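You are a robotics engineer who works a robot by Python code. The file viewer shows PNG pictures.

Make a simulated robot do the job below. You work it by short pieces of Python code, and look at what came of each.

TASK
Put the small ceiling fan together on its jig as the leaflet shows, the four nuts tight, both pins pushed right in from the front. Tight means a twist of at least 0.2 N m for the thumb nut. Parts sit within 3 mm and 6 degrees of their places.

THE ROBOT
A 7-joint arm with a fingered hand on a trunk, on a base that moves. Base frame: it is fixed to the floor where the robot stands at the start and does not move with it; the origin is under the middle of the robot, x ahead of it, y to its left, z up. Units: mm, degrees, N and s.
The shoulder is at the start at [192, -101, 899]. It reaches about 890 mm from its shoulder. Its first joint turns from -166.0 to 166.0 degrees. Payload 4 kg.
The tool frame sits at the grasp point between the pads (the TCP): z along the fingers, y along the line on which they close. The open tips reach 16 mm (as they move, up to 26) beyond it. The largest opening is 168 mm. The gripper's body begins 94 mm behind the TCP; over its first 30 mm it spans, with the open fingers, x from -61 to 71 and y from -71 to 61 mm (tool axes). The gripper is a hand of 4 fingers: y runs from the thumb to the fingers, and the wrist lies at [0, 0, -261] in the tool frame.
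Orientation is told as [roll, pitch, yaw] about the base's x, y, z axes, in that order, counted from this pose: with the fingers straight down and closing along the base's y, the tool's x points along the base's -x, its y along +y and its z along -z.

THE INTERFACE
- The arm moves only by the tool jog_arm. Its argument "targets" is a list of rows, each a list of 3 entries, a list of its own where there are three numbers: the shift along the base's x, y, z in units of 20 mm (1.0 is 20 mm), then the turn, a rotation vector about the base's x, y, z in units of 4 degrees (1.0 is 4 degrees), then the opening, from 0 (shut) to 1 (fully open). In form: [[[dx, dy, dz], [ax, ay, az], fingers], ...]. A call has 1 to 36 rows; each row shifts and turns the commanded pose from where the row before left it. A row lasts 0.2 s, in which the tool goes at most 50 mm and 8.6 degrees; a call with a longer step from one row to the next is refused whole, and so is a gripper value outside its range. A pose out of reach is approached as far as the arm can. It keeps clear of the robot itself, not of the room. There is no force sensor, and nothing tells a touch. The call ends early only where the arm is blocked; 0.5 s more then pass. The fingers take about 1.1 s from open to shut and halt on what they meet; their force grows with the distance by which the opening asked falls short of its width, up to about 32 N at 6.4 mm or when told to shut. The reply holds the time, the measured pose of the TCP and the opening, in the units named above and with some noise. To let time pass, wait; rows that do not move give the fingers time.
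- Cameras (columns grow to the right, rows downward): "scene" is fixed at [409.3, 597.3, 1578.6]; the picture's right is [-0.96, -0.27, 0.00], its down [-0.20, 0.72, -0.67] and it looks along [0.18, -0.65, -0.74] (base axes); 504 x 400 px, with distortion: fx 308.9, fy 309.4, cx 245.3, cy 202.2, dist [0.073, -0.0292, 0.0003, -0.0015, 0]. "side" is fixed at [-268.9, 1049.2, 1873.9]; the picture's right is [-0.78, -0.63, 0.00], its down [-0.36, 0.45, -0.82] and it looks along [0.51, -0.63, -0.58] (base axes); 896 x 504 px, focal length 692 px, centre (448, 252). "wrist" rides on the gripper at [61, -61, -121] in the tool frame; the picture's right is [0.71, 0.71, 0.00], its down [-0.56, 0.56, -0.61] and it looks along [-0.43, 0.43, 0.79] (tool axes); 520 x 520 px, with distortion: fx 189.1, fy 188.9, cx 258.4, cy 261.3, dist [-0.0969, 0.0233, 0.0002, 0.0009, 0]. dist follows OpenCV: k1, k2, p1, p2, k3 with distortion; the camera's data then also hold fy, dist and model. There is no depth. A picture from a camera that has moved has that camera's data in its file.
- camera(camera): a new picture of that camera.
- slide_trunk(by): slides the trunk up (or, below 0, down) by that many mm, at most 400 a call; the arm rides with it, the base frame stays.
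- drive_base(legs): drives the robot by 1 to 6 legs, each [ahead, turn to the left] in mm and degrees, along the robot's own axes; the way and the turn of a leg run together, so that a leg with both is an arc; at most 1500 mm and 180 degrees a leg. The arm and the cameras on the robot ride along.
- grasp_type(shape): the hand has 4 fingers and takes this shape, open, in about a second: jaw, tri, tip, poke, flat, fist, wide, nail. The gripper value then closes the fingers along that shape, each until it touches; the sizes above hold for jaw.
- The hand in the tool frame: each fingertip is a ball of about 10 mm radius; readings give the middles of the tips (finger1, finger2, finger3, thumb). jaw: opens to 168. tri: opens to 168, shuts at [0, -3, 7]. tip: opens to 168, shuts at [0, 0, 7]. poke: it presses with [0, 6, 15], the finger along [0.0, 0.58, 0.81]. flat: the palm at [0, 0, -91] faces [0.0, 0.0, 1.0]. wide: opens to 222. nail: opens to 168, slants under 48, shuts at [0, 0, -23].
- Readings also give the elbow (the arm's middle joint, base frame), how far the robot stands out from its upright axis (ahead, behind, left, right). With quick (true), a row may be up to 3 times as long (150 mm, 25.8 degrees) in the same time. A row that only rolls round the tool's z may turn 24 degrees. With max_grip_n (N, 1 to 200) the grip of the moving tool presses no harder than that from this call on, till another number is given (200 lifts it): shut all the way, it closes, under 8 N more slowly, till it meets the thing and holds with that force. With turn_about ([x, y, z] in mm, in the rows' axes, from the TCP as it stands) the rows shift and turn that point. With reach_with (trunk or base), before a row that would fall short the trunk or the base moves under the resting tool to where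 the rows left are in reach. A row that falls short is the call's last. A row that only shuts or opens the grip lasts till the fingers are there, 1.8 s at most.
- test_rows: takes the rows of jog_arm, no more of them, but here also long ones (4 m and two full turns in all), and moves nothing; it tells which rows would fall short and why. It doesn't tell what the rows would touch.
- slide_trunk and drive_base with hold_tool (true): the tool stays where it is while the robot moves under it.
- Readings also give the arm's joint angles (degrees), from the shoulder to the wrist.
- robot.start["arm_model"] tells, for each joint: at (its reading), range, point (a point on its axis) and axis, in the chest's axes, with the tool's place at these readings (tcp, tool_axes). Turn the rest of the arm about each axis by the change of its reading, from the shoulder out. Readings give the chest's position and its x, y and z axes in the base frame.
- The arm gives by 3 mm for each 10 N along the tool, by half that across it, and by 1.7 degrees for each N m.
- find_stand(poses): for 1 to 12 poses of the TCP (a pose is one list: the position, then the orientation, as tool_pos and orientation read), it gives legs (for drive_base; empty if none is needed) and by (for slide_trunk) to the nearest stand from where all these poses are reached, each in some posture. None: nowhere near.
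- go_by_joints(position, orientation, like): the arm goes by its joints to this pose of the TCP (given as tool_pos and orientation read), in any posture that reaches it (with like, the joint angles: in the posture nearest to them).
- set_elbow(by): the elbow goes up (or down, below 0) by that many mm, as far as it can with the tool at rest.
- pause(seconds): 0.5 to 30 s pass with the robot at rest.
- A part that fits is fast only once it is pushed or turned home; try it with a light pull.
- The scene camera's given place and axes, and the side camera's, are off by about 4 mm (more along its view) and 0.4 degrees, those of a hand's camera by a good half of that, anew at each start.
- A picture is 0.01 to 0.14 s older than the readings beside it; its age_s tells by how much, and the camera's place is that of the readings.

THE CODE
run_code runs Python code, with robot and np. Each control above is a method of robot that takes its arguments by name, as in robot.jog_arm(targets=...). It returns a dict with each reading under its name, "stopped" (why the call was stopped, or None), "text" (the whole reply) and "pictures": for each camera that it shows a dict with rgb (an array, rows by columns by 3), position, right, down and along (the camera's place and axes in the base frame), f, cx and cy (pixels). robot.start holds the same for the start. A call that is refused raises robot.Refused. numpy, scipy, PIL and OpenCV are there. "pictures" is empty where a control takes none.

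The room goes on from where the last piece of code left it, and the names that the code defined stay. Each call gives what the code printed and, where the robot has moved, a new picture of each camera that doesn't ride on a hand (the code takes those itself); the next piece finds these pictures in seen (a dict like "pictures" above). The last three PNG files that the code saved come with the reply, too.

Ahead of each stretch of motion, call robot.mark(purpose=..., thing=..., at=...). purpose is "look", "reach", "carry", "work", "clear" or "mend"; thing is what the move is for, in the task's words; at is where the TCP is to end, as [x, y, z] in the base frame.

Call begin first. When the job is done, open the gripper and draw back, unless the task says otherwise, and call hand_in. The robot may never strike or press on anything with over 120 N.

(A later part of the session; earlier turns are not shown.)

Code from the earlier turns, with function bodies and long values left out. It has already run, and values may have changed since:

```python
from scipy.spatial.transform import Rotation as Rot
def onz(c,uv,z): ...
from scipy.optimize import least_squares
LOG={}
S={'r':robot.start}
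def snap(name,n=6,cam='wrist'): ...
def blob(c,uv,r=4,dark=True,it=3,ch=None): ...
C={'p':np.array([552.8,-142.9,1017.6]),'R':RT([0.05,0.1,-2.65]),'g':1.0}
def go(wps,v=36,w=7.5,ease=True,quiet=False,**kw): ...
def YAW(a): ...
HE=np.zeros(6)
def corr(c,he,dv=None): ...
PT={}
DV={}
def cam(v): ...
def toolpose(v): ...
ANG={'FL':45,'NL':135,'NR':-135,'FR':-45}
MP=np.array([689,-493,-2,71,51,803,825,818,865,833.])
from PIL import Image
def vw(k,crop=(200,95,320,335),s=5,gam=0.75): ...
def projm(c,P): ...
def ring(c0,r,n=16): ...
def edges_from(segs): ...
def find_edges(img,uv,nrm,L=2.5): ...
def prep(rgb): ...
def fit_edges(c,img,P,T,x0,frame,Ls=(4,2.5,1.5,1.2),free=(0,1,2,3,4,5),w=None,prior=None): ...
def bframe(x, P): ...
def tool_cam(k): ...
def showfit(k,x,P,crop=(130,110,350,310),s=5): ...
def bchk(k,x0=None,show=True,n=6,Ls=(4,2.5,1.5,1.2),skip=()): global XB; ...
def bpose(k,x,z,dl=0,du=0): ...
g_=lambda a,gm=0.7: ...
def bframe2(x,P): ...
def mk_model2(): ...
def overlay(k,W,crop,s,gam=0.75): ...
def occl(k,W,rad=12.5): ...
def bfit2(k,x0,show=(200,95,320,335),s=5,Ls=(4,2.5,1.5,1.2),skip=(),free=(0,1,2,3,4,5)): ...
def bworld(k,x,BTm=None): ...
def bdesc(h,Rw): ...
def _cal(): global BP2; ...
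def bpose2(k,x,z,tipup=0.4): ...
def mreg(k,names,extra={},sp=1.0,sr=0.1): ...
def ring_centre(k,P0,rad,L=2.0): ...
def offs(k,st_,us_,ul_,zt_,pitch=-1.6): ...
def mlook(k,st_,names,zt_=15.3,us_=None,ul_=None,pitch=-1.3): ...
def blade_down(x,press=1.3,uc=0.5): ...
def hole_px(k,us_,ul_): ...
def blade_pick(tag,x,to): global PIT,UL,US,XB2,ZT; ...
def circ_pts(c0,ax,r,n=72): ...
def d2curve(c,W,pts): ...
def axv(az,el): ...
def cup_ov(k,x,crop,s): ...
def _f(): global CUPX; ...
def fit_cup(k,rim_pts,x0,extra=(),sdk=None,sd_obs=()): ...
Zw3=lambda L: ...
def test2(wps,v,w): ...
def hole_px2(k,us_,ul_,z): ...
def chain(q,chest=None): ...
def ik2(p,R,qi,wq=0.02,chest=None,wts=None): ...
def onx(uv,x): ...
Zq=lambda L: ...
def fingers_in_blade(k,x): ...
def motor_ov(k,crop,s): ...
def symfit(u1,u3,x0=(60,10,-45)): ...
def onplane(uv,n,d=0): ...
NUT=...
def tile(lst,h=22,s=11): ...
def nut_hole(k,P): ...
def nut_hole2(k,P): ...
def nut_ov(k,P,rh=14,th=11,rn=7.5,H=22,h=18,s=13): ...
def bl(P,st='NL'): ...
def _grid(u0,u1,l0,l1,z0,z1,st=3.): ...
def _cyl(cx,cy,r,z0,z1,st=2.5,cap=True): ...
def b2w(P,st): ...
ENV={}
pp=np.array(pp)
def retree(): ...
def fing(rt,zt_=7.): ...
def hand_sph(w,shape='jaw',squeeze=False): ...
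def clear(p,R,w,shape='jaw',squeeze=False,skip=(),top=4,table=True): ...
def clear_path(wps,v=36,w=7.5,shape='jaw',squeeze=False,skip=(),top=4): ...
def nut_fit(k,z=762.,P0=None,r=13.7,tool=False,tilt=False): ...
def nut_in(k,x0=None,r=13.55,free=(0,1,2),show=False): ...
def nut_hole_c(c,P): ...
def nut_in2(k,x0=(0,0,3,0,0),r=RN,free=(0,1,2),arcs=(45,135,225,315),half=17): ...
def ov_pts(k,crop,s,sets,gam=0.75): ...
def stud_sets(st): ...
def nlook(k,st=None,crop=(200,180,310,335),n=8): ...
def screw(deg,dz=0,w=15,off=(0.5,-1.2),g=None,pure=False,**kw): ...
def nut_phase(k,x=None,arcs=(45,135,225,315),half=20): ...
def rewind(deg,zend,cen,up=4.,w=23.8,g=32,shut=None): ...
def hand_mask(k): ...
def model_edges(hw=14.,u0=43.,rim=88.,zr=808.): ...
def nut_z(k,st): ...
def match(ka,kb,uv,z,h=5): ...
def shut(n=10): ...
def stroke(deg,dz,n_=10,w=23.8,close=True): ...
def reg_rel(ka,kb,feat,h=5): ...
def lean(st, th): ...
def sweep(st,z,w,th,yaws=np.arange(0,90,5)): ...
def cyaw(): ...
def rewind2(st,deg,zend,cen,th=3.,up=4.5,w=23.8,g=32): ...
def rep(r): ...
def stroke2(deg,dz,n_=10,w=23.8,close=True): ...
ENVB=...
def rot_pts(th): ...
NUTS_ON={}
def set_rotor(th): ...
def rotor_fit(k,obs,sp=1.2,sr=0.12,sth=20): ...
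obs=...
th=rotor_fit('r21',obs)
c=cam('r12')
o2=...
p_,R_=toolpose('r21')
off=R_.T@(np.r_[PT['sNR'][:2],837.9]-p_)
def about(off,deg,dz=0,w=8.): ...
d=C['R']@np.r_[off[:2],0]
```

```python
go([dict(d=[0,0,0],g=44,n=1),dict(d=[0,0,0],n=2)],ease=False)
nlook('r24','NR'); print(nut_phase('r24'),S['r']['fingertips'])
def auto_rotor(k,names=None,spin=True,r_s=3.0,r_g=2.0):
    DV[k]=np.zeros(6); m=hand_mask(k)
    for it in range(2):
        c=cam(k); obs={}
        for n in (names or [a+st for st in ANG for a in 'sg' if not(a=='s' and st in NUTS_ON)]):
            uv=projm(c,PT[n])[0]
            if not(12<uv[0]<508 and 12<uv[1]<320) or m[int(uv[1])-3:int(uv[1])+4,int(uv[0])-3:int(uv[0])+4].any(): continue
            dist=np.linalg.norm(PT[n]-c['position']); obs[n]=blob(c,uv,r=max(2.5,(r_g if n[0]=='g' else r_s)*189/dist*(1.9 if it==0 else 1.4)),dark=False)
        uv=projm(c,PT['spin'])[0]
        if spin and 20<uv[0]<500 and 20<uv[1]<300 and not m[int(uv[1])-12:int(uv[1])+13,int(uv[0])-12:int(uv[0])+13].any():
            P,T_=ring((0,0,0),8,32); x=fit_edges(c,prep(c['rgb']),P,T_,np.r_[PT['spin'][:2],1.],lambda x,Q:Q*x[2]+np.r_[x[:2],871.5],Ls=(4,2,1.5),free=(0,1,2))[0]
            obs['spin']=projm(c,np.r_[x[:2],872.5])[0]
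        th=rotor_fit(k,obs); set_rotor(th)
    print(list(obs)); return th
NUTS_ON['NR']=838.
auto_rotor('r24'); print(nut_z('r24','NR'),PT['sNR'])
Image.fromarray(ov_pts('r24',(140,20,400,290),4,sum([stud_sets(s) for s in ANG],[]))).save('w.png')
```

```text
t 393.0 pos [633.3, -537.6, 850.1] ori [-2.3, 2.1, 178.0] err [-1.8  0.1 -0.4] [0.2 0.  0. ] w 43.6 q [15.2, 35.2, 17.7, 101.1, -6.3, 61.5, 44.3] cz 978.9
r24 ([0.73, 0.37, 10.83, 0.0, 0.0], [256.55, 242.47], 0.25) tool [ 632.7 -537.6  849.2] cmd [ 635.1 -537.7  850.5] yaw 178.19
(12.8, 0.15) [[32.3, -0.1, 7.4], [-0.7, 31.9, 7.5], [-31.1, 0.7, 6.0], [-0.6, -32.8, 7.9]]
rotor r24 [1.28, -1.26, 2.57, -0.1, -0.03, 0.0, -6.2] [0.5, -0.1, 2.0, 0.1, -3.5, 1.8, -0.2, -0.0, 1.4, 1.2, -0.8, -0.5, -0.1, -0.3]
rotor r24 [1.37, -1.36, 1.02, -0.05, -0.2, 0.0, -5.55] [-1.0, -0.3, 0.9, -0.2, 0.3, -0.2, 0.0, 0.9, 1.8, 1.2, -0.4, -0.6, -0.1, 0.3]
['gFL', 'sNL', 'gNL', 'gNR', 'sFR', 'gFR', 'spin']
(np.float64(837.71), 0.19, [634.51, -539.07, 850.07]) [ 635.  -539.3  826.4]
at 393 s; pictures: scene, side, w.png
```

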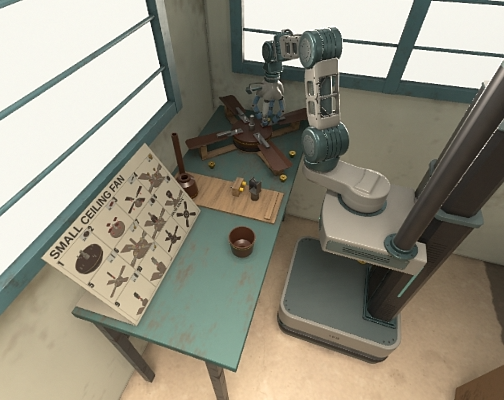

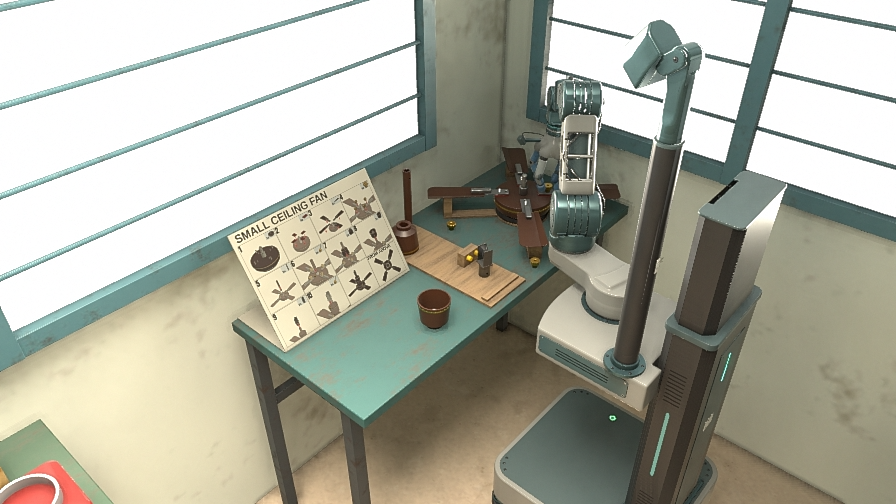

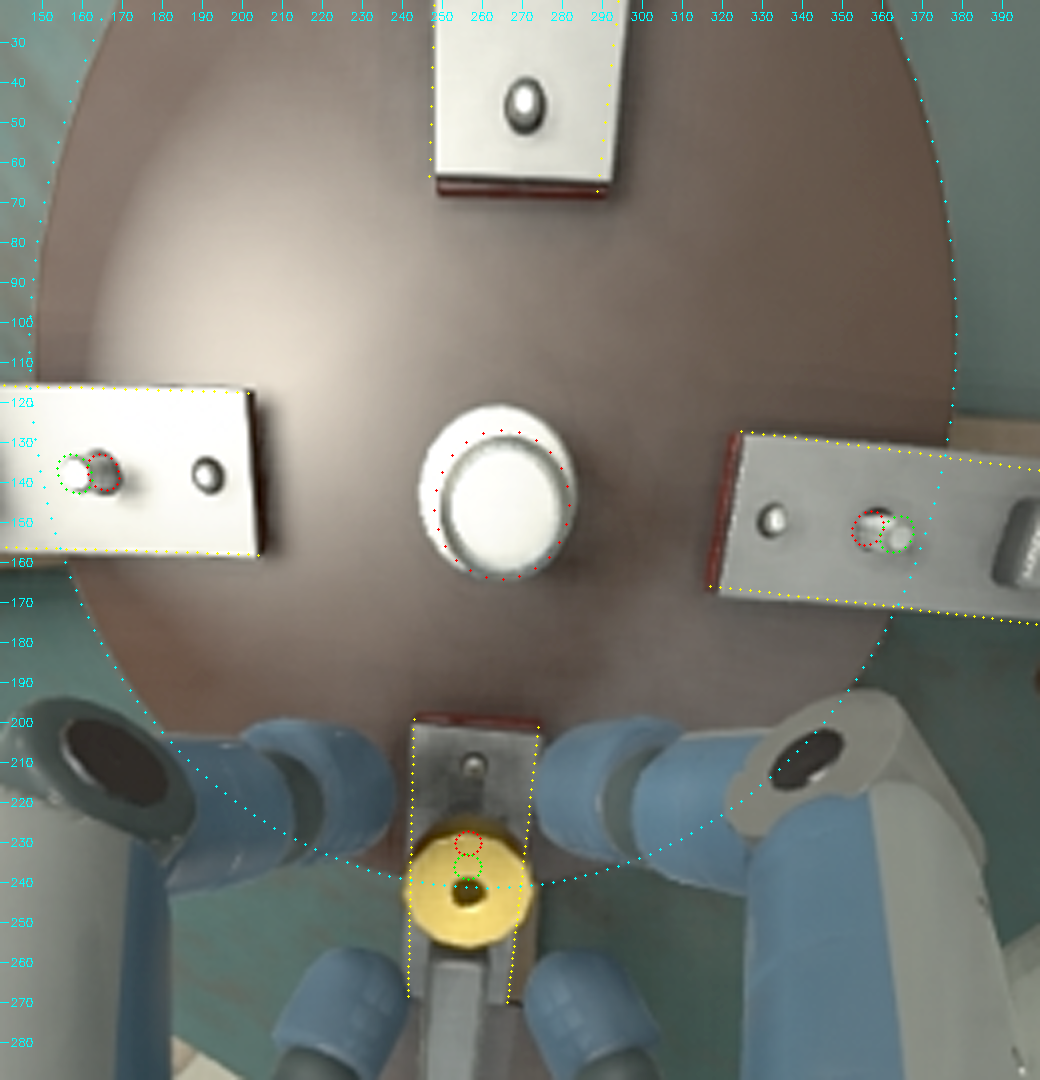

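```python
robot.mark(purpose='work',thing='thumb nut',at=[635,-539,841])
def roll(deg,g=None,w=23.8,pre=None,post=None):
    """pure roll about the tool axis; optional small shift in the slow first / last row"""
    ax=-C['R'][:,2]; G=C['g'] if g is None else g/168.; sg=np.sign(deg)
    pre=np.zeros(3) if pre is None else np.array(pre,float); post=np.zeros(3) if post is None else np.array(post,float)
    n=int(np.ceil((abs(deg)-10)/w)); rows=[[(pre/20).tolist(),(ax*sg*5/4).tolist(),G]]+[[[0,0,0],(ax*(deg-sg*10)/n/4).tolist(),G]]*n+[[(post/20).tolist(),(ax*sg*5/4).tolist(),G]]
    C['p']=C['p']+pre+post; C['R']=Rot.from_rotvec(ax*np.radians(deg)).as_matrix()@C['R']; C['g']=G
    return rows
def jog(rows,**kw):
    r=robot.jog_arm(targets=rows,**kw); S['r']=r; return rep(r)
def nut_off(k,ztop):
    """offset (base axes) from the tool axis to the nut's hole, taking the nut's top at height ztop"""
    c=cam(k); p_,R_=toolpose(k); T=tool_cam(k); g0=R_.T@(np.r_[p_[:2],ztop]-p_); uh=nut_hole_c(T,np.r_[0,0,g0[2]]); P=onz(c,uh,ztop); q=R_.T@(P-p_)
    return R_@np.r_[q[:2],0],q
jog(roll(187,g=34,pre=[0.2,-0.4,0]))
nlook('r25','NR'); print(nut_off('r25',837.7),nut_phase('r25',x=np.array(nut_in2('r25',(0,0,12,0,0))[0])),nut_in2('r25',(0,0,12,0,0)))
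```

```text
t 395.5 pos [635.4, -538.1, 850.3] ori [1.9, -2.4, 5.3] err [ 0.1 -0.  -0.2] [0.05, -0.04, 0.34] w 33.8 q [36.5, 4.7, 14.1, 106.3, -6.0, 59.5, -134.1]
r25 ([1.21, 1.01, 14.37, 0.0, 0.0], [257.51, 240.46], 0.1) tool [ 634.1 -539.6  851. ] cmd [ 635.3 -538.1  850.5] yaw 5.47
(array([-1.8,  0.3, -0.1]), array([ 1.8,  0.4, 13.2])) (-9.9, 0.18) ([1.15, 1.1, 14.52, 0.0, 0.0], [257.51, 240.46], 0.11)
at 396 s; pictures: scene, side, w.png
```

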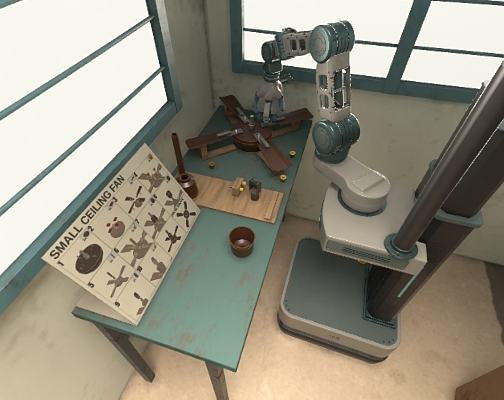

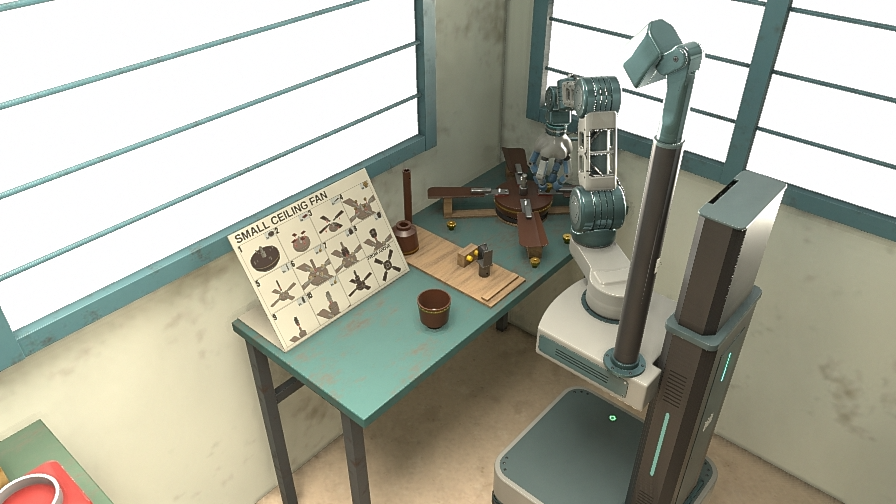

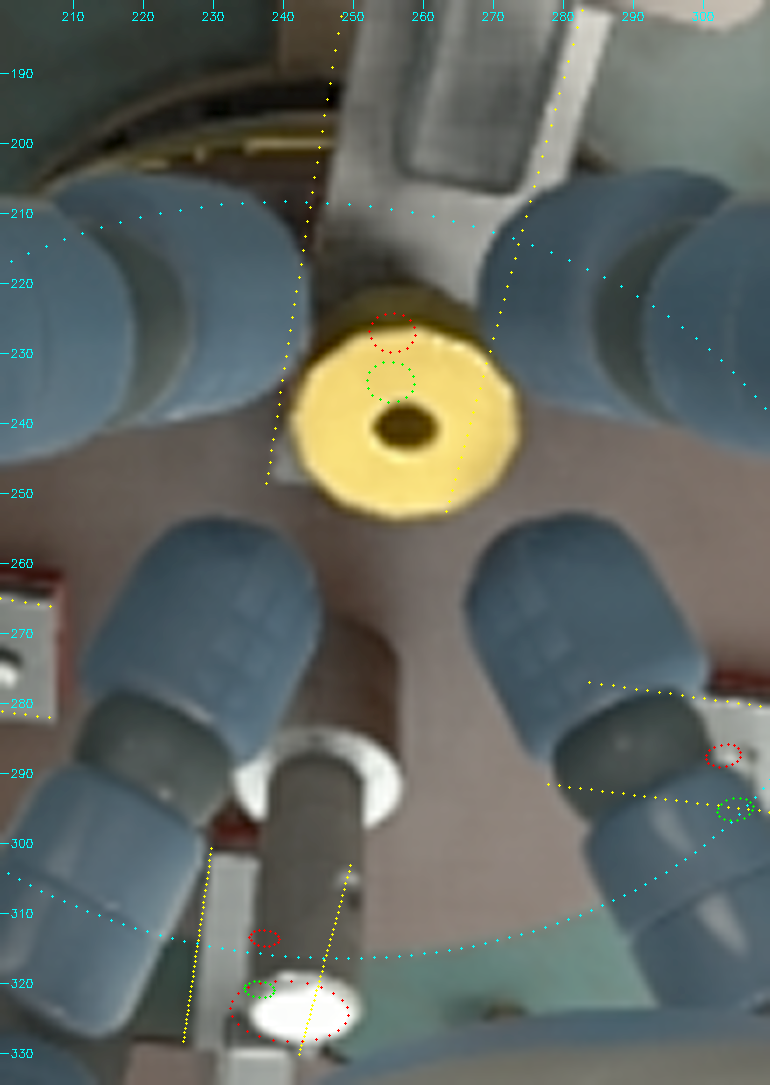

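```python
go([dict(d=[-1.0,0.3,-9.5],n=2),dict(d=[0,0,0],n=1)],ease=False)
nlook('r26'); print(nut_phase('r26'),S['r']['fingertips'])
e=stroke2(-160,-0.2); nlook('r27','NR'); print(nut_phase('r27'),S['r']['fingertips'])
```

```text
t 396.3 pos [634.5, -537.4, 842.6] ori [1.9, -2.4, 5.2] err [0.2 0.4 1.6] [ 0.  -0.   0.2] w 33.8 q [36.4, 4.7, 14.6, 107.4, -5.8, 57.8, -134.2] cz 978.6
r26 ([0.79, 0.3, 5.27, 0.0, 0.0], [256.49, 246.12], 0.15) tool [ 634.3 -537.1  841.5] cmd [ 634.3 -537.8  841. ] yaw 5.29
(-9.1, 0.16) [[26.4, -0.2, 7.3], [-1.1, 25.8, 5.6], [-26.8, 0.4, 6.9], [-0.2, -26.0, 6.0]]
t 399.3 pos [633.6, -538.6, 841.8] ori [-1.0, 2.9, -154.6] err [-0.7 -0.8  1. ] [0.08, -0.02, 0.43] w 21.4 q [17.4, 31.9, 17.9, 102.9, -5.9, 59.4, 17.7]
r27 ([0.04, -0.65, 3.07, 0.0, 0.0], [254.9, 247.51], 0.21) tool [ 631.7 -538.7  840.4] cmd [ 634.3 -537.8  840.8] yaw -154.60
(-15.0, 0.13) [[19.4, -0.2, 5.8], [-1.0, 19.2, 5.8], [-18.5, 0.1, 5.9], [-0.2, -20.4, 6.9]]
at 399 s; pictures: scene, side, w.png
```

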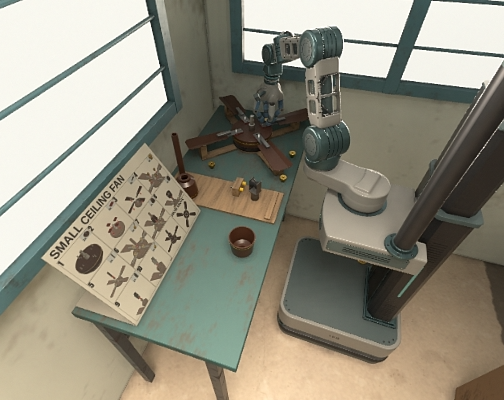

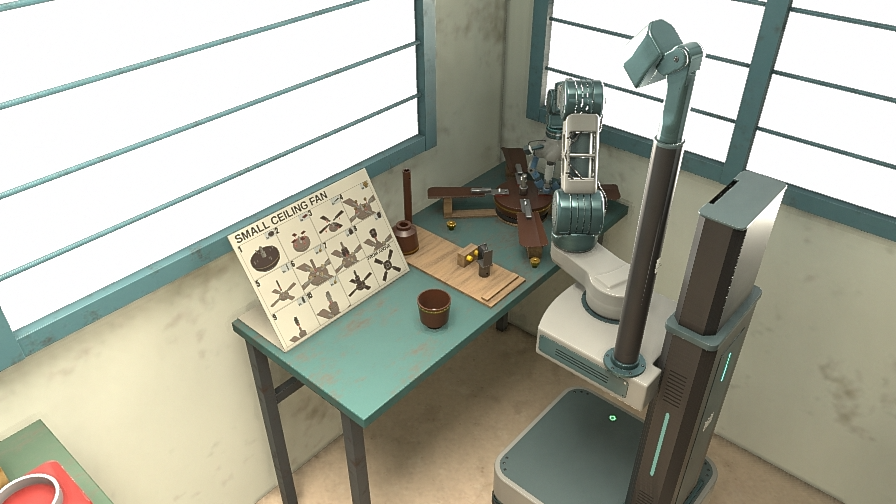

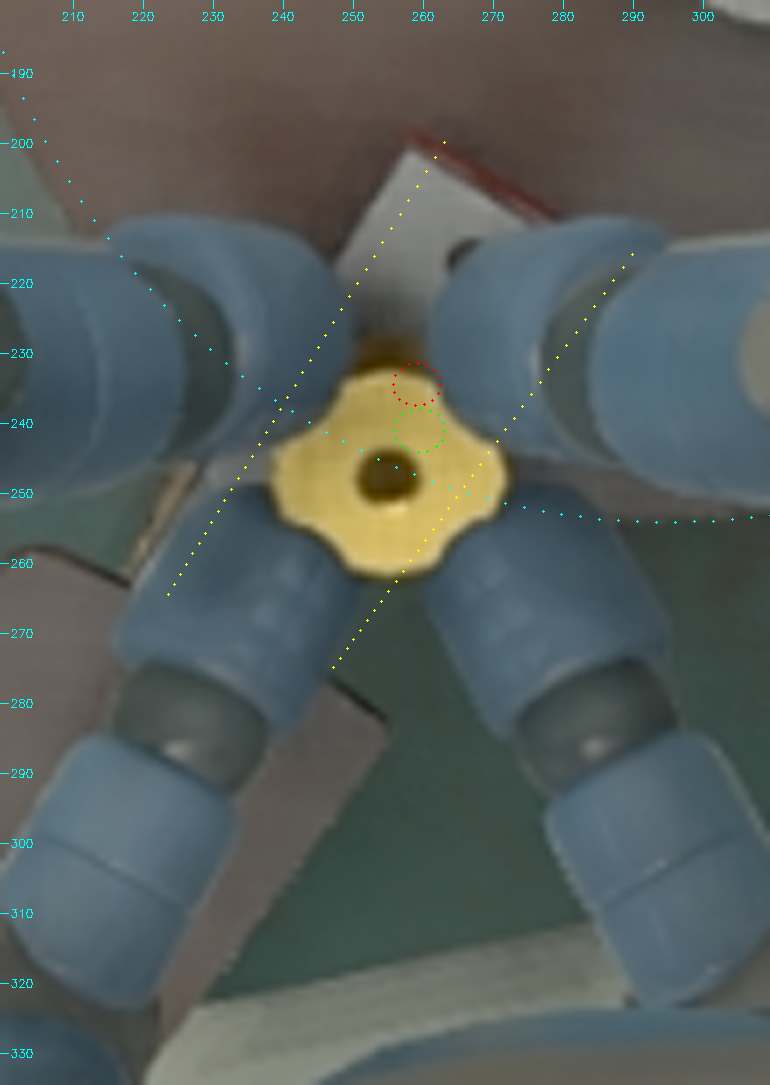

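```python
auto_rotor('r27'); print(nut_z('r27','NR'))
e=stroke2(-135,-0.2,close=False); nlook('r28','NR'); print(nut_phase('r28'),S['r']['fingertips'])
```

```text
rotor r27 [1.52, -0.48, 0.58, -0.13, -0.5, 0.0, -6.53] [0.1, 0.4, 0.5, -0.4, 0.2, 2.0, -1.0, -1.1, 2.3, 3.0, 0.1, -0.2, -0.8, -0.3]
rotor r27 [1.52, -0.43, 0.41, -0.03, -0.54, 0.0, -6.01] [-0.6, -0.1, 0.2, -0.3, 1.0, -0.0, 0.1, -0.3, 2.9, 3.5, -0.7, 0.3]
['sFL', 'gFL', 'sNL', 'gNL', 'sFR', 'spin']
(np.float64(836.8), 0.57, [634.36, -539.22, 840.65])
t 401.3 pos [633.5, -538.9, 841.3] ori [-1.4, -2.4, 70.3] err [-0.8 -1.1  0.7] [-0.28, 0.05, 0.27] w 21.5 q [5.7, 47.5, 22.0, 97.0, -6.0, 61.2, 149.2]
r28 ([-1.31, 1.4, 3.68, 0.0, 0.0], [255.4, 249.65], 0.1) tool [ 632.3 -539.   840.5] cmd [ 634.3 -537.8  840.6] yaw 70.15
(6.8, 0.15) [[18.4, -0.4, 6.7], [-0.3, 20.5, 7.5], [-20.8, -0.5, 7.4], [0.3, -17.3, 6.4]]
at 401 s; pictures: scene, side, w.png
```

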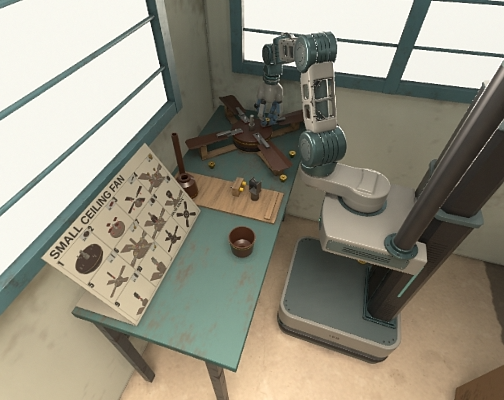

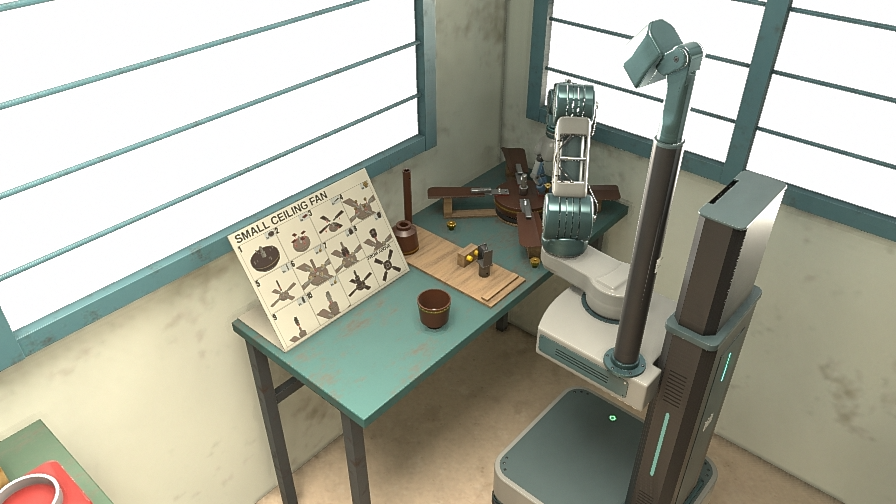

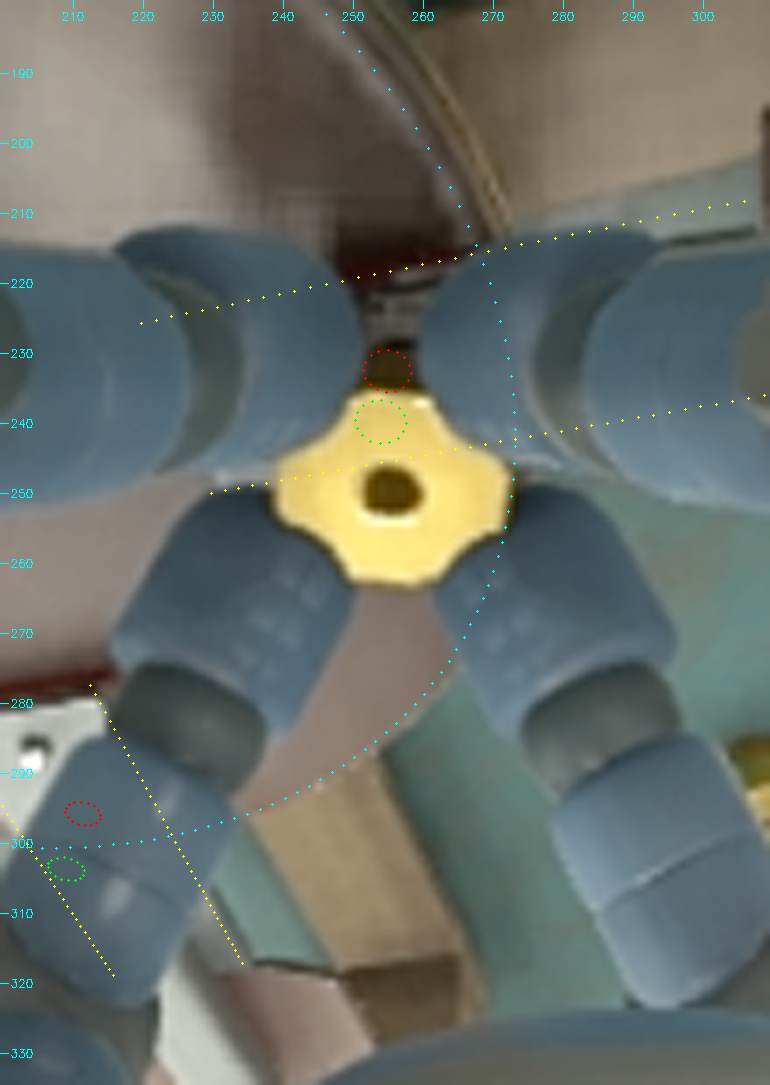

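```python
off=C['R']@np.array([-0.8,0.9,0])
rows=[[[0,0,0],[0,0,0],35/168.]]; C['g']=35/168.; rows+=roll(30,pre=np.r_[off[:2],0])
jog(rows); nlook('r29'); print(nut_phase('r29'),S['r']['fingertips'])
r=robot.jog_arm(targets=[[[0,0,0],[0,0,0],0.]]*3,max_grip_n=25); C['g']=0.; S['r']=r; rep(r)
nlook('r30'); print(nut_phase('r30'),S['r']['fingertips'])
jog(roll(-15,w=5),max_grip_n=25); nlook('r31','NR'); print(nut_phase('r31'),S['r']['fingertips'])
```

```text
t 403.3 pos [633.5, -536.1, 841.1] ori [-2.4, -1.7, 99.9] err [-0.2  0.6  0.5] [0.04, 0.12, -0.13] w 33.9 q [8.0, 44.4, 20.8, 98.6, -5.9, 61.0, 120.1]
r29 ([2.05, -0.27, 1.91, 0.0, 0.0], [256.94, 246.78], 0.09) tool [ 633.8 -536.6  843. ] cmd [ 633.7 -536.7  840.6] yaw 100.02
(4.9, 0.14) [[26.7, -0.1, 8.4], [0.0, 26.8, 6.9], [-27.5, -0.5, 7.5], [-0.2, -27.1, 7.0]]
t 404.7 pos [632.1, -535.4, 840.9] ori [-2.3, -1.7, 100.3] err [-1.6  1.3  0.3] [0.02, 0.22, 0.27] w 21.9 q [8.0, 44.3, 20.9, 98.7, -5.7, 60.9, 119.8]
r30 ([2.53, 0.21, 1.15, 0.0, 0.0], [257.7, 247.37], 0.16) tool [ 633.9 -536.7  841.6] cmd [ 633.7 -536.7  840.6] yaw 100.22
(4.7, 0.11) [[21.0, -0.4, 6.4], [1.1, 19.3, 6.4], [-17.8, 0.7, 5.8], [0.0, -17.9, 6.1]]
t 405.8 pos [635.3, -535.1, 840.2] ori [-1.7, -1.9, 85.7] err [ 1.6  1.6 -0.4] [-0.31, 0.33, 0.67] w 22.2 q [6.6, 45.7, 21.3, 98.1, -5.4, 60.9, 134.0]
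r31 ([2.19, 1.81, 2.51, 0.0, 0.0], [259.0, 247.99], 0.1) tool [ 634.9 -536.2  840.7] cmd [ 633.7 -536.7  840.6] yaw 85.60
(-13.1, 0.13) [[22.3, 0.2, 7.2], [1.1, 19.3, 6.4], [-16.8, 0.5, 5.3], [-0.5, -17.9, 4.9]]
at 406 s; pictures: scene, side, w.png
```

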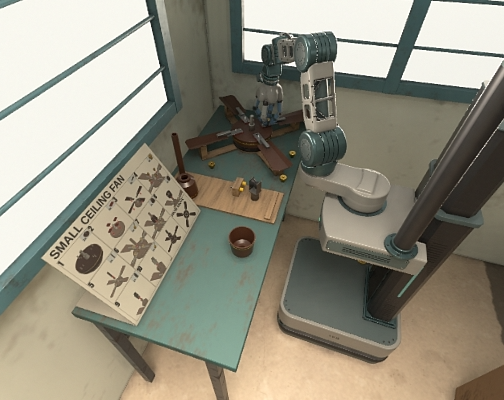

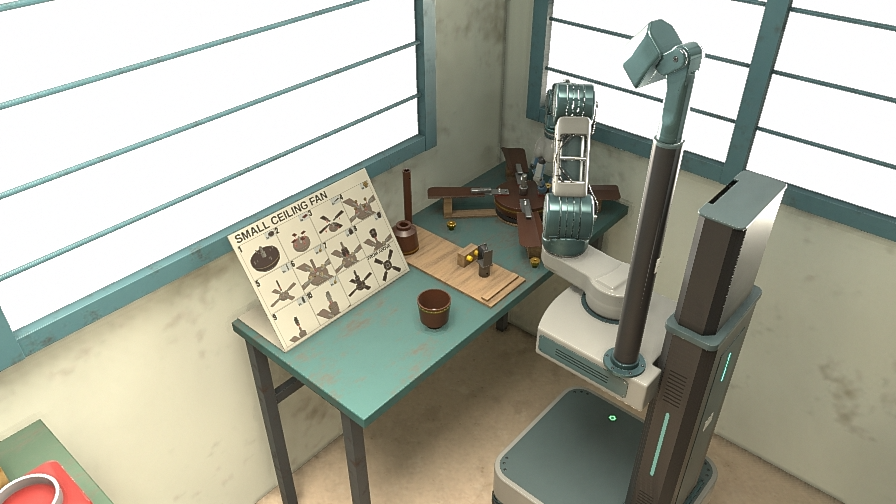

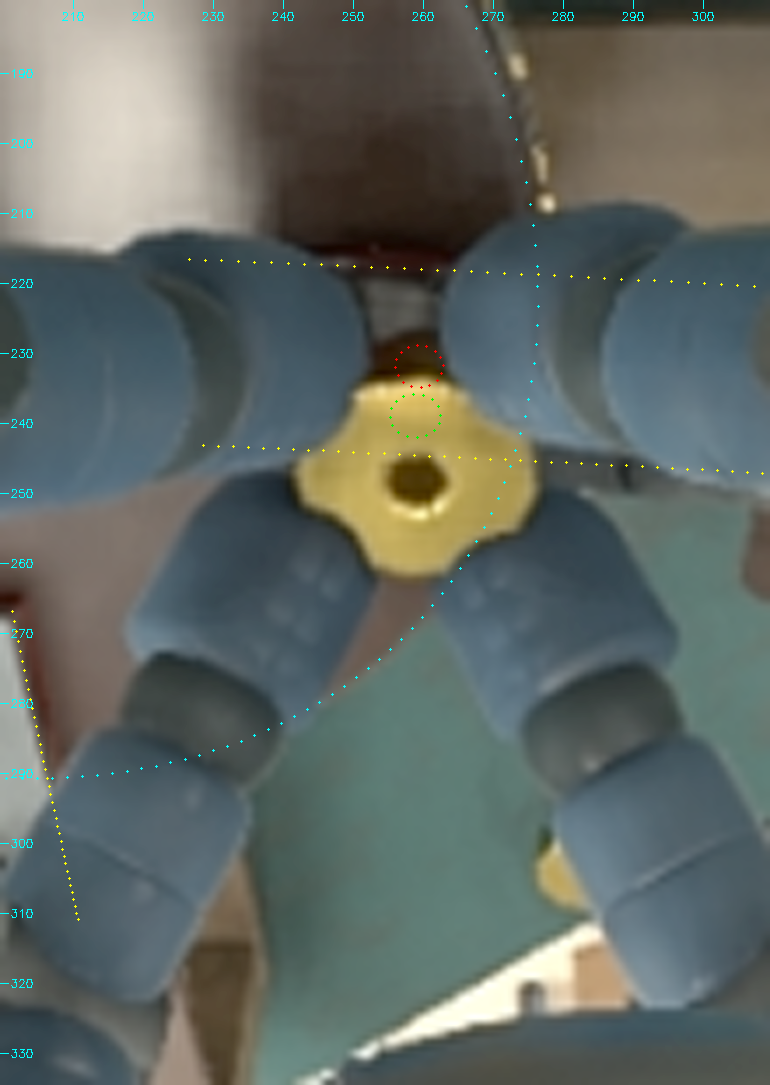

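```python
jog([[[0,0,0],[0,0,0],0.]]+roll(-15,w=5,pre=[-1.2,-1.2,0]),max_grip_n=40); nlook('r32'); print(nut_phase('r32'),S['r']['fingertips'])
jog([[[0,0,0],[0,0,0],38/168.]]); C['g']=38/168.; nlook('r33','NR'); print(nut_phase('r33'),S['r']['fingertips'])
Image.fromarray(np.hstack([vw('r32',(60,0,460,340),2),vw('r33',(60,0,460,340),2)])).save('w2.png')
```

```text
t 406.9 pos [634.3, -536.6, 841.1] ori [-1.8, -2.7, 71.3] err [1.8 1.3 0.5] [-0.13, -0.43, 1.25] w 21.9 q [5.9, 47.5, 21.6, 97.7, -6.5, 60.8, 148.3]
r32 ([0.64, 0.91, 3.16, 0.0, 0.0], [256.59, 248.24], 0.15) tool [ 632.3 -536.1  840. ] cmd [ 632.5 -537.9  840.6] yaw 71.32
(9.5, 0.16) [[18.6, 0.9, 6.6], [-0.5, 18.9, 6.1], [-17.2, -0.2, 5.8], [-0.5, -17.9, 4.9]]
t 408.2 pos [633.4, -537.8, 841.4] ori [-1.6, -2.6, 70.1] err [0.9 0.1 0.8] [-0.16, -0.2, 0.06] w 40.2 q [6.0, 47.6, 21.7, 97.6, -6.5, 60.9, 149.2]
r33 ([-1.2, -0.41, 2.08, 0.0, 0.0], [253.99, 249.43], 0.12) tool [ 632.1 -537.7  840.5] cmd [ 632.5 -537.9  840.6] yaw 70.16
(4.3, 0.16) [[29.0, 0.5, 6.2], [0.6, 28.3, 5.9], [-28.9, 0.3, 6.3], [-0.1, -29.2, 5.7]]
at 408 s; pictures: scene, side, w.png, w2.png
```

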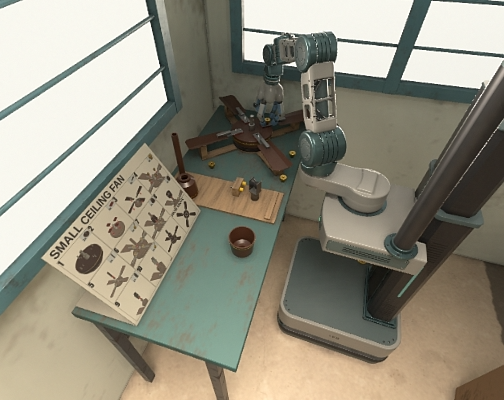

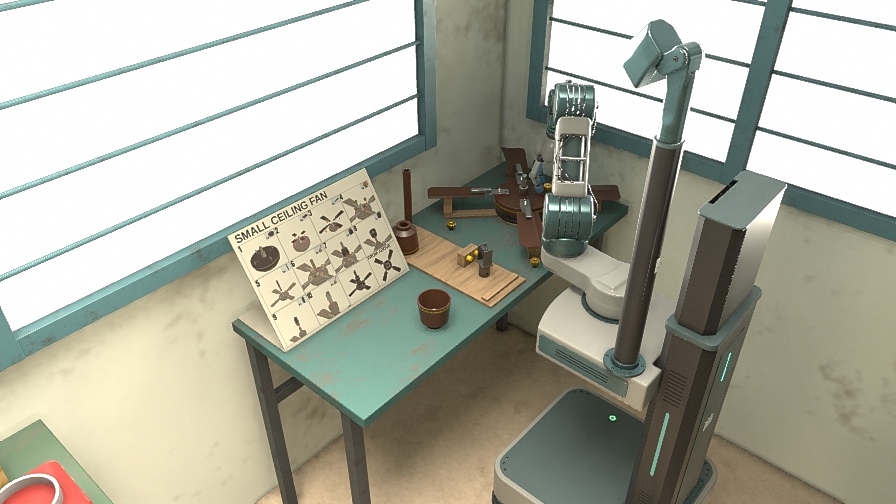

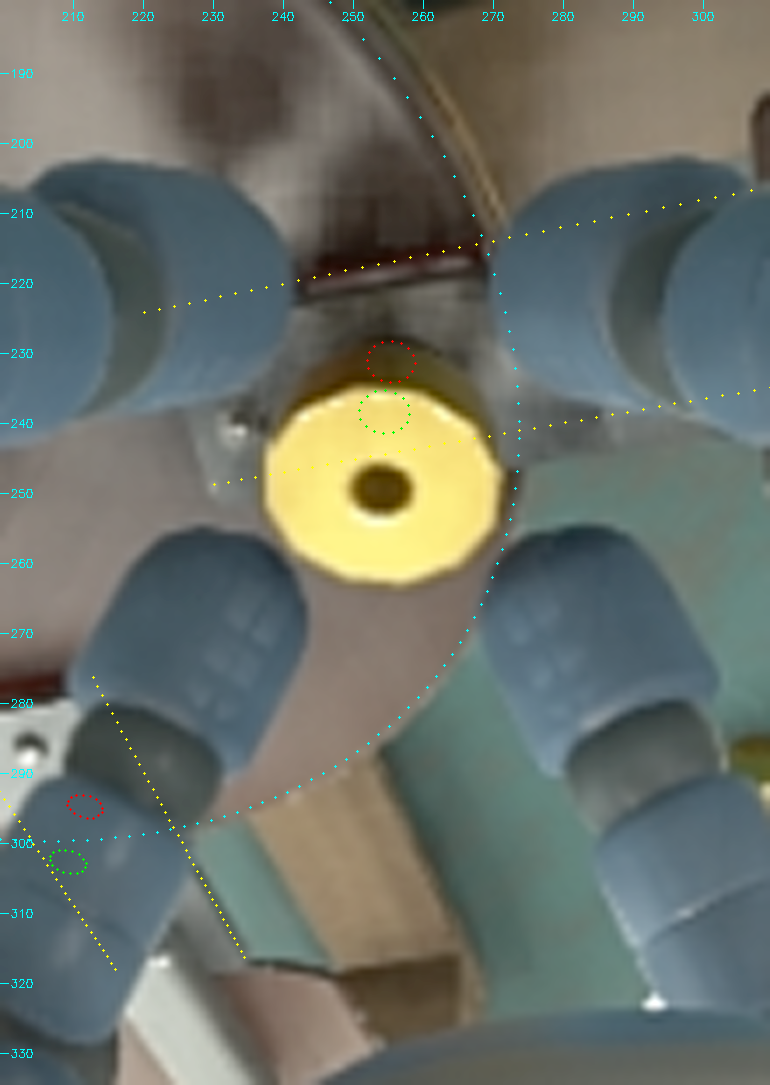

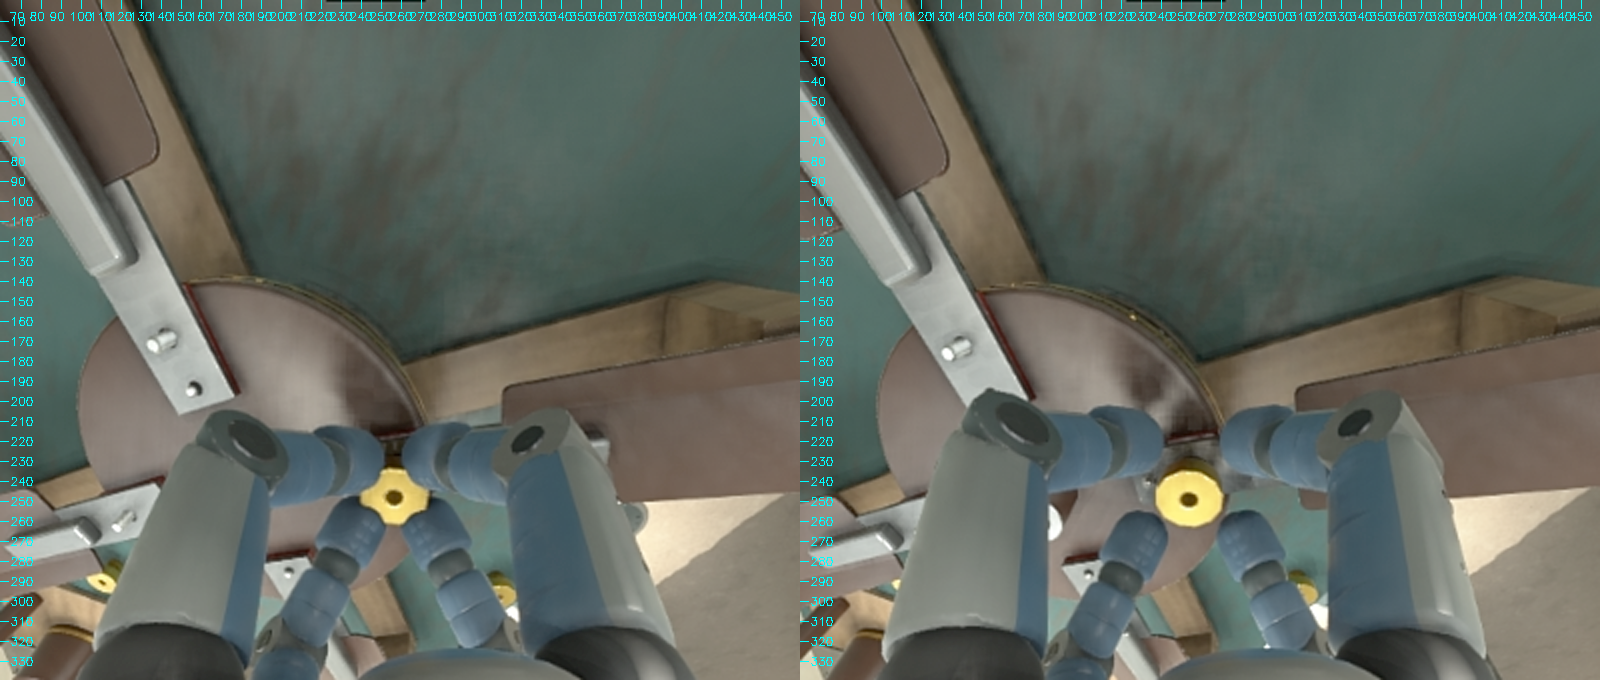

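```python
NUTS_ON['NR']=836.8
c=cam('r33')
obs={n:blob(c,uv,r=r_,dark=False) for n,uv,r_ in [('sNL',(135.5,176),4.5),('gFR',(204,287),2.5),('gNR',(233.3,241.3),2.5)]}; print(obs)
set_rotor(rotor_fit('r33',obs))
for yaw in (255,262.5,270): print(yaw,clear(np.r_[NUT['C'][:2],765],YAW(yaw),38))
wp=[dict(d=[0,0,14],n=1),dict(p=[632,-530,893],R=YAW(88)),dict(p=[690,-440,908],R=YAW(150)),dict(p=[780,-305,885],R=YAW(235),g=40),dict(p=[800,-284,845],R=YAW(262.5)),dict(p=[801,-286,800])]
print(clear_path(wp,32,8.3,top=6)); test2(wp,32,8.3)
```

```text
{'sNL': array([133.6, 176.5]), 'gFR': array([203.4, 288.3]), 'gNR': array([232.6, 241.6])}
rotor r33 [0.87, -2.35, 0.15, -0.0, -0.06, -0.02, -186.63] [0.1, -0.1, 0.2, -0.8, -94.4, 16.6]
255 [(-2.0, 'bladeNR', 'f2'), (3.6, 'postFL', 'f2'), (4.5, 'table', 'f1'), (5.0, 'nutC', 'f1')]
262.5 [(2.5, 'bladeNR', 'f2'), (4.5, 'table', 'f1'), (5.0, 'nutC', 'f2'), (11.5, 'postFL', 'f2')]
270 [(2.1, 'bladeNR', 'f3'), (4.5, 'table', 'f1'), (5.0, 'nutC', 'f2'), (19.1, 'postFL', 'f2')]
(27, [(3.4, 'ribFL', 'f1', 0), (7.5, 'spindle', 'th', 5), (8.7, 'bladeFL', 'f1', 0), (11.1, 'bladeNR', 'f2', 26), (15.9, 'motor', 'f2', 0), (16.0, 'postFL', 'f2', 26)])
27 rows
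every row is in reach
fingertips at the last pose, as now bent (base frame): [[805.0, -257.0, 794.0], [829.0, -289.0, 794.0], [798.0, -314.0, 794.0], [773.0, -282.0, 794.0]]
at 408 s; pictures: scene, side
```

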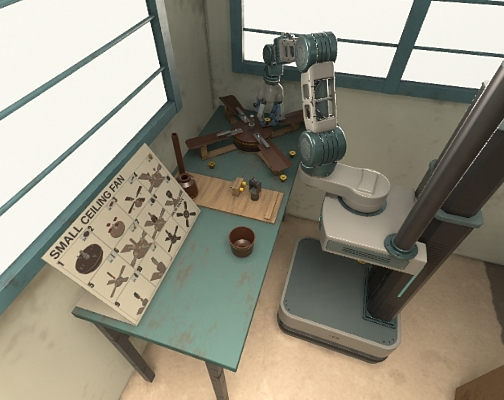

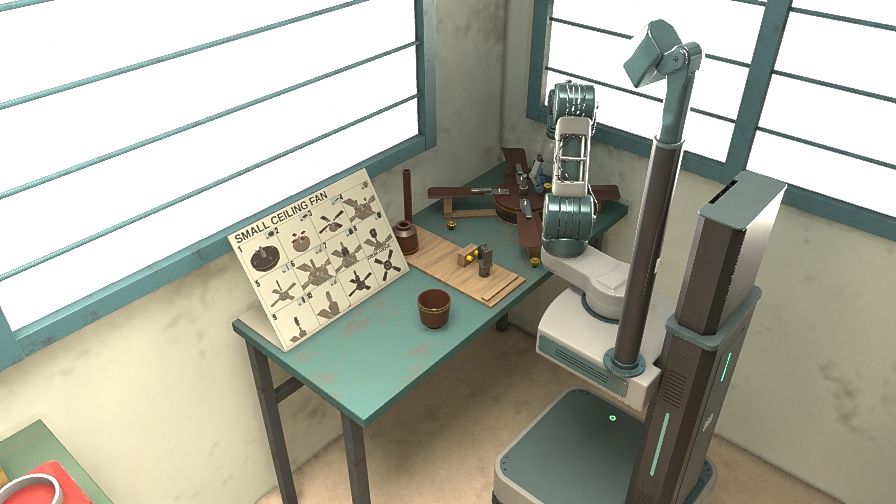

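```python
set_rotor(-6.6)
set_rotor(rotor_fit('r33',{'sFR':(133.6,176.5),'gNL':(203.4,288.3),'gNR':(232.6,241.6)}))
for yaw in (262.5,265,267.5,270): print(yaw,clear(np.r_[NUT['C'][:2]+[-1.2,1.6],765],YAW(yaw),38))
wp=[dict(d=[0,0,14],n=1),dict(p=[628,-532,897],R=YAW(92)),dict(p=[690,-440,912],R=YAW(150)),dict(p=[780,-305,885],R=YAW(235),g=38),dict(p=[798,-282,845],R=YAW(266)),dict(p=[799,-283.5,798])]
print(clear_path(wp,32,8.3,top=6))
robot.mark(purpose='reach',thing='thumb nut',at=[801,-286,765])
go(wp,32,8.3)
snap('s1',n=8); DV['s1']=np.zeros(6)
print(nut_off('s1',761.7),nut_in2('s1',(0,0,36,0,0)))
Image.fromarray(ov_pts('s1',(60,60,460,360),3,[(ENV['bladeFL'][::7],(255,255,0))])).save('w.png')
```

```text
rotor r33 [0.81, -2.38, -0.42, -0.05, -0.03, -0.02, -6.9] [-0.1, 0.1, -0.3, -0.3, 0.6, -0.0]
262.5 [(3.6, 'nutC', 'f3'), (4.5, 'table', 'f1'), (5.6, 'bladeFL', 'f2'), (12.5, 'postFL', 'f2')]
265 [(3.6, 'nutC', 'f3'), (4.5, 'table', 'f1'), (7.4, 'bladeFL', 'f2'), (15.2, 'postFL', 'f2')]
267.5 [(3.5, 'nutC', 'f3'), (4.5, 'table', 'f1'), (6.6, 'bladeFL', 'f3'), (17.8, 'postFL', 'f2')]
270 [(3.4, 'nutC', 'f3'), (4.5, 'table', 'f1'), (4.9, 'bladeFL', 'f3'), (20.4, 'postFL', 'f2')]
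(28, [(3.7, 'ribNR', 'f1', 0), (4.2, 'nutNR', 'th', 0), (8.7, 'bladeNR', 'f1', 0), (12.4, 'spindle', 'th', 6), (15.6, 'bladeFL', 'f3', 27), (15.8, 'motor', 'f2', 0)])
t 414.2 pos [798.4, -282.9, 797.9] ori [-0.3, 0.0, -93.9] err [-0.6  0.6 -0.1] [0.  0.3 0.1] w 40.1 q [3.4, 3.6, 28.1, 96.5, 0.0, 55.5, -5.9] cz 978.6
(array([ 2.6, -3. , -0. ]), array([-2.8,  2.8, 37.5])) ([-2.2, 1.85, 34.85, 0.0, 0.0], [255.93, 231.37], 0.08)
at 414 s; pictures: scene, side, w.png
```

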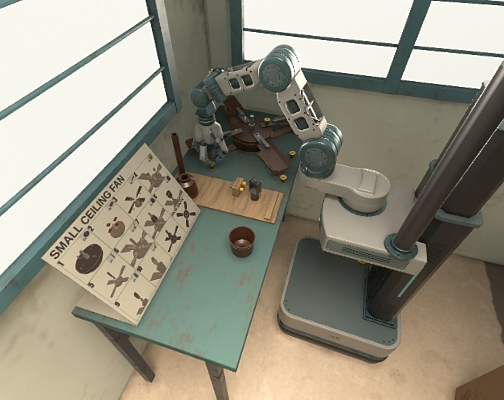

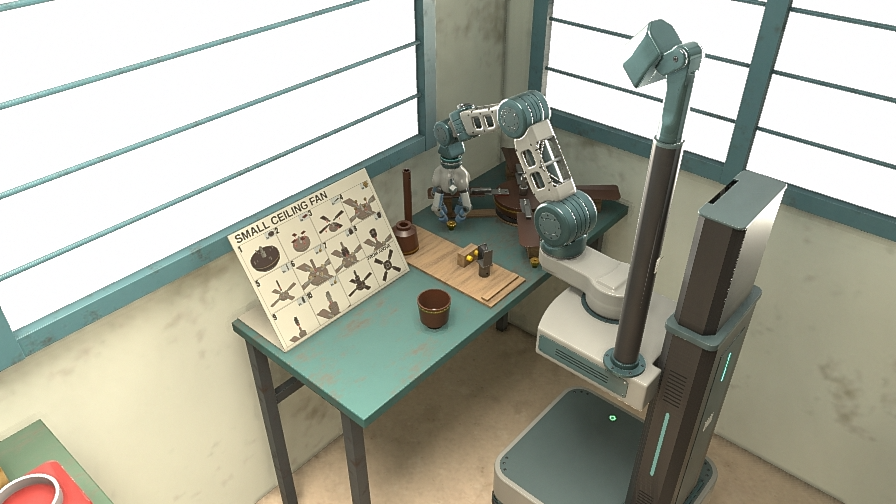

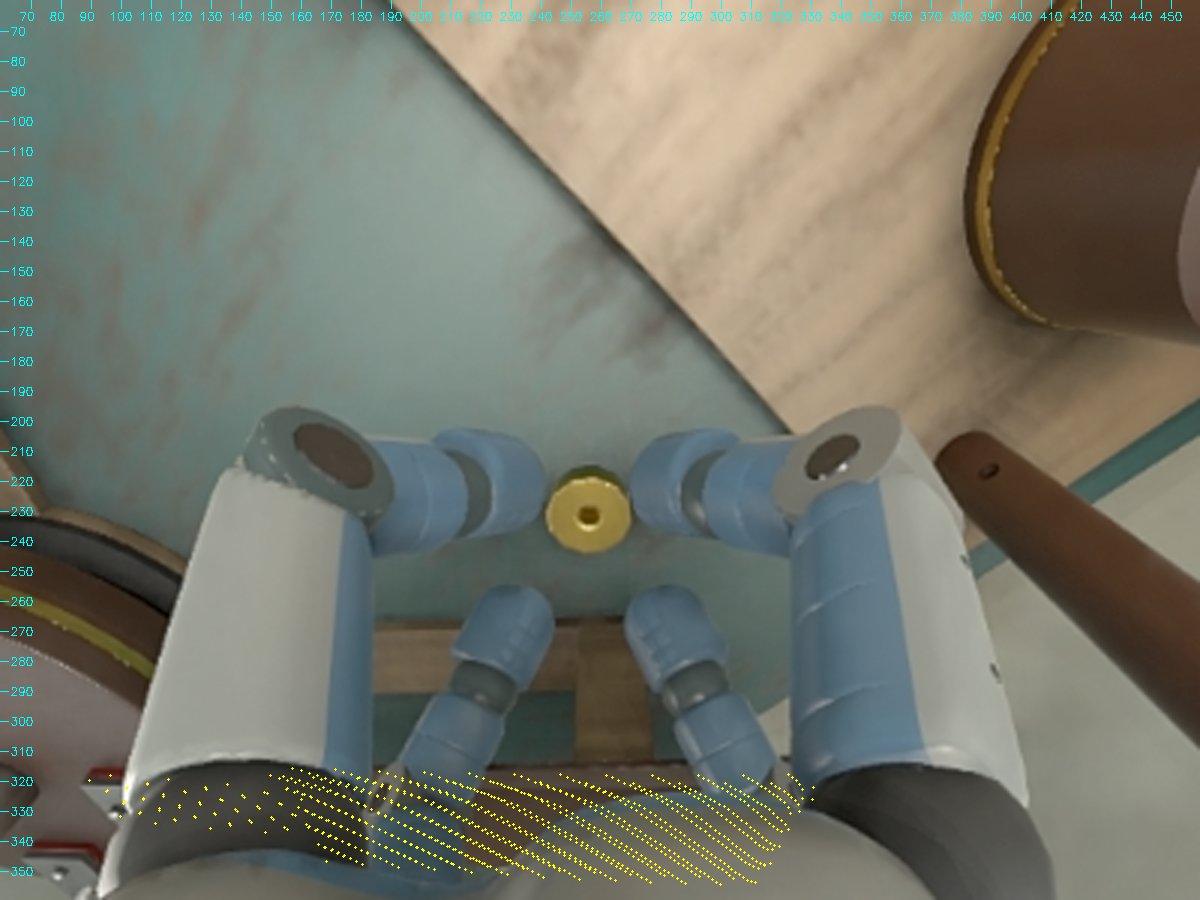

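```python
go([dict(d=[1.3,-1.5,-16],v=14),dict(d=[0,0,-17],v=10)])
snap('s2',n=8); DV['s2']=np.zeros(6)
print(nut_off('s2',761.7),nut_in2('s2',(0,0,3,0,0)),S['r']['fingertips'])
Image.fromarray(vw('s2',(60,60,460,360),3)).save('w.png')
```

```text
t 415.4 pos [801.1, -286.5, 765.3] ori [-0.2, 0.0, -93.9] err [ 0.8 -1.5  0.3] [0.  0.2 0.1] w 40.1 q [3.6, 3.6, 32.2, 97.7, 0.0, 50.3, -6.1] cz 978.6
(array([ 1.7, -1.1, -0. ]), array([-1. ,  1.8,  4.3])) ([0.4, 0.29, 0.75, 0.0, 0.0], [256.25, 249.4], 0.07) [[27.3, 0.5, 5.7], [-0.6, 28.7, 5.9], [-28.2, 0.1, 6.0], [-0.1, -29.2, 5.7]]
at 415 s; pictures: scene, side, w.png
```

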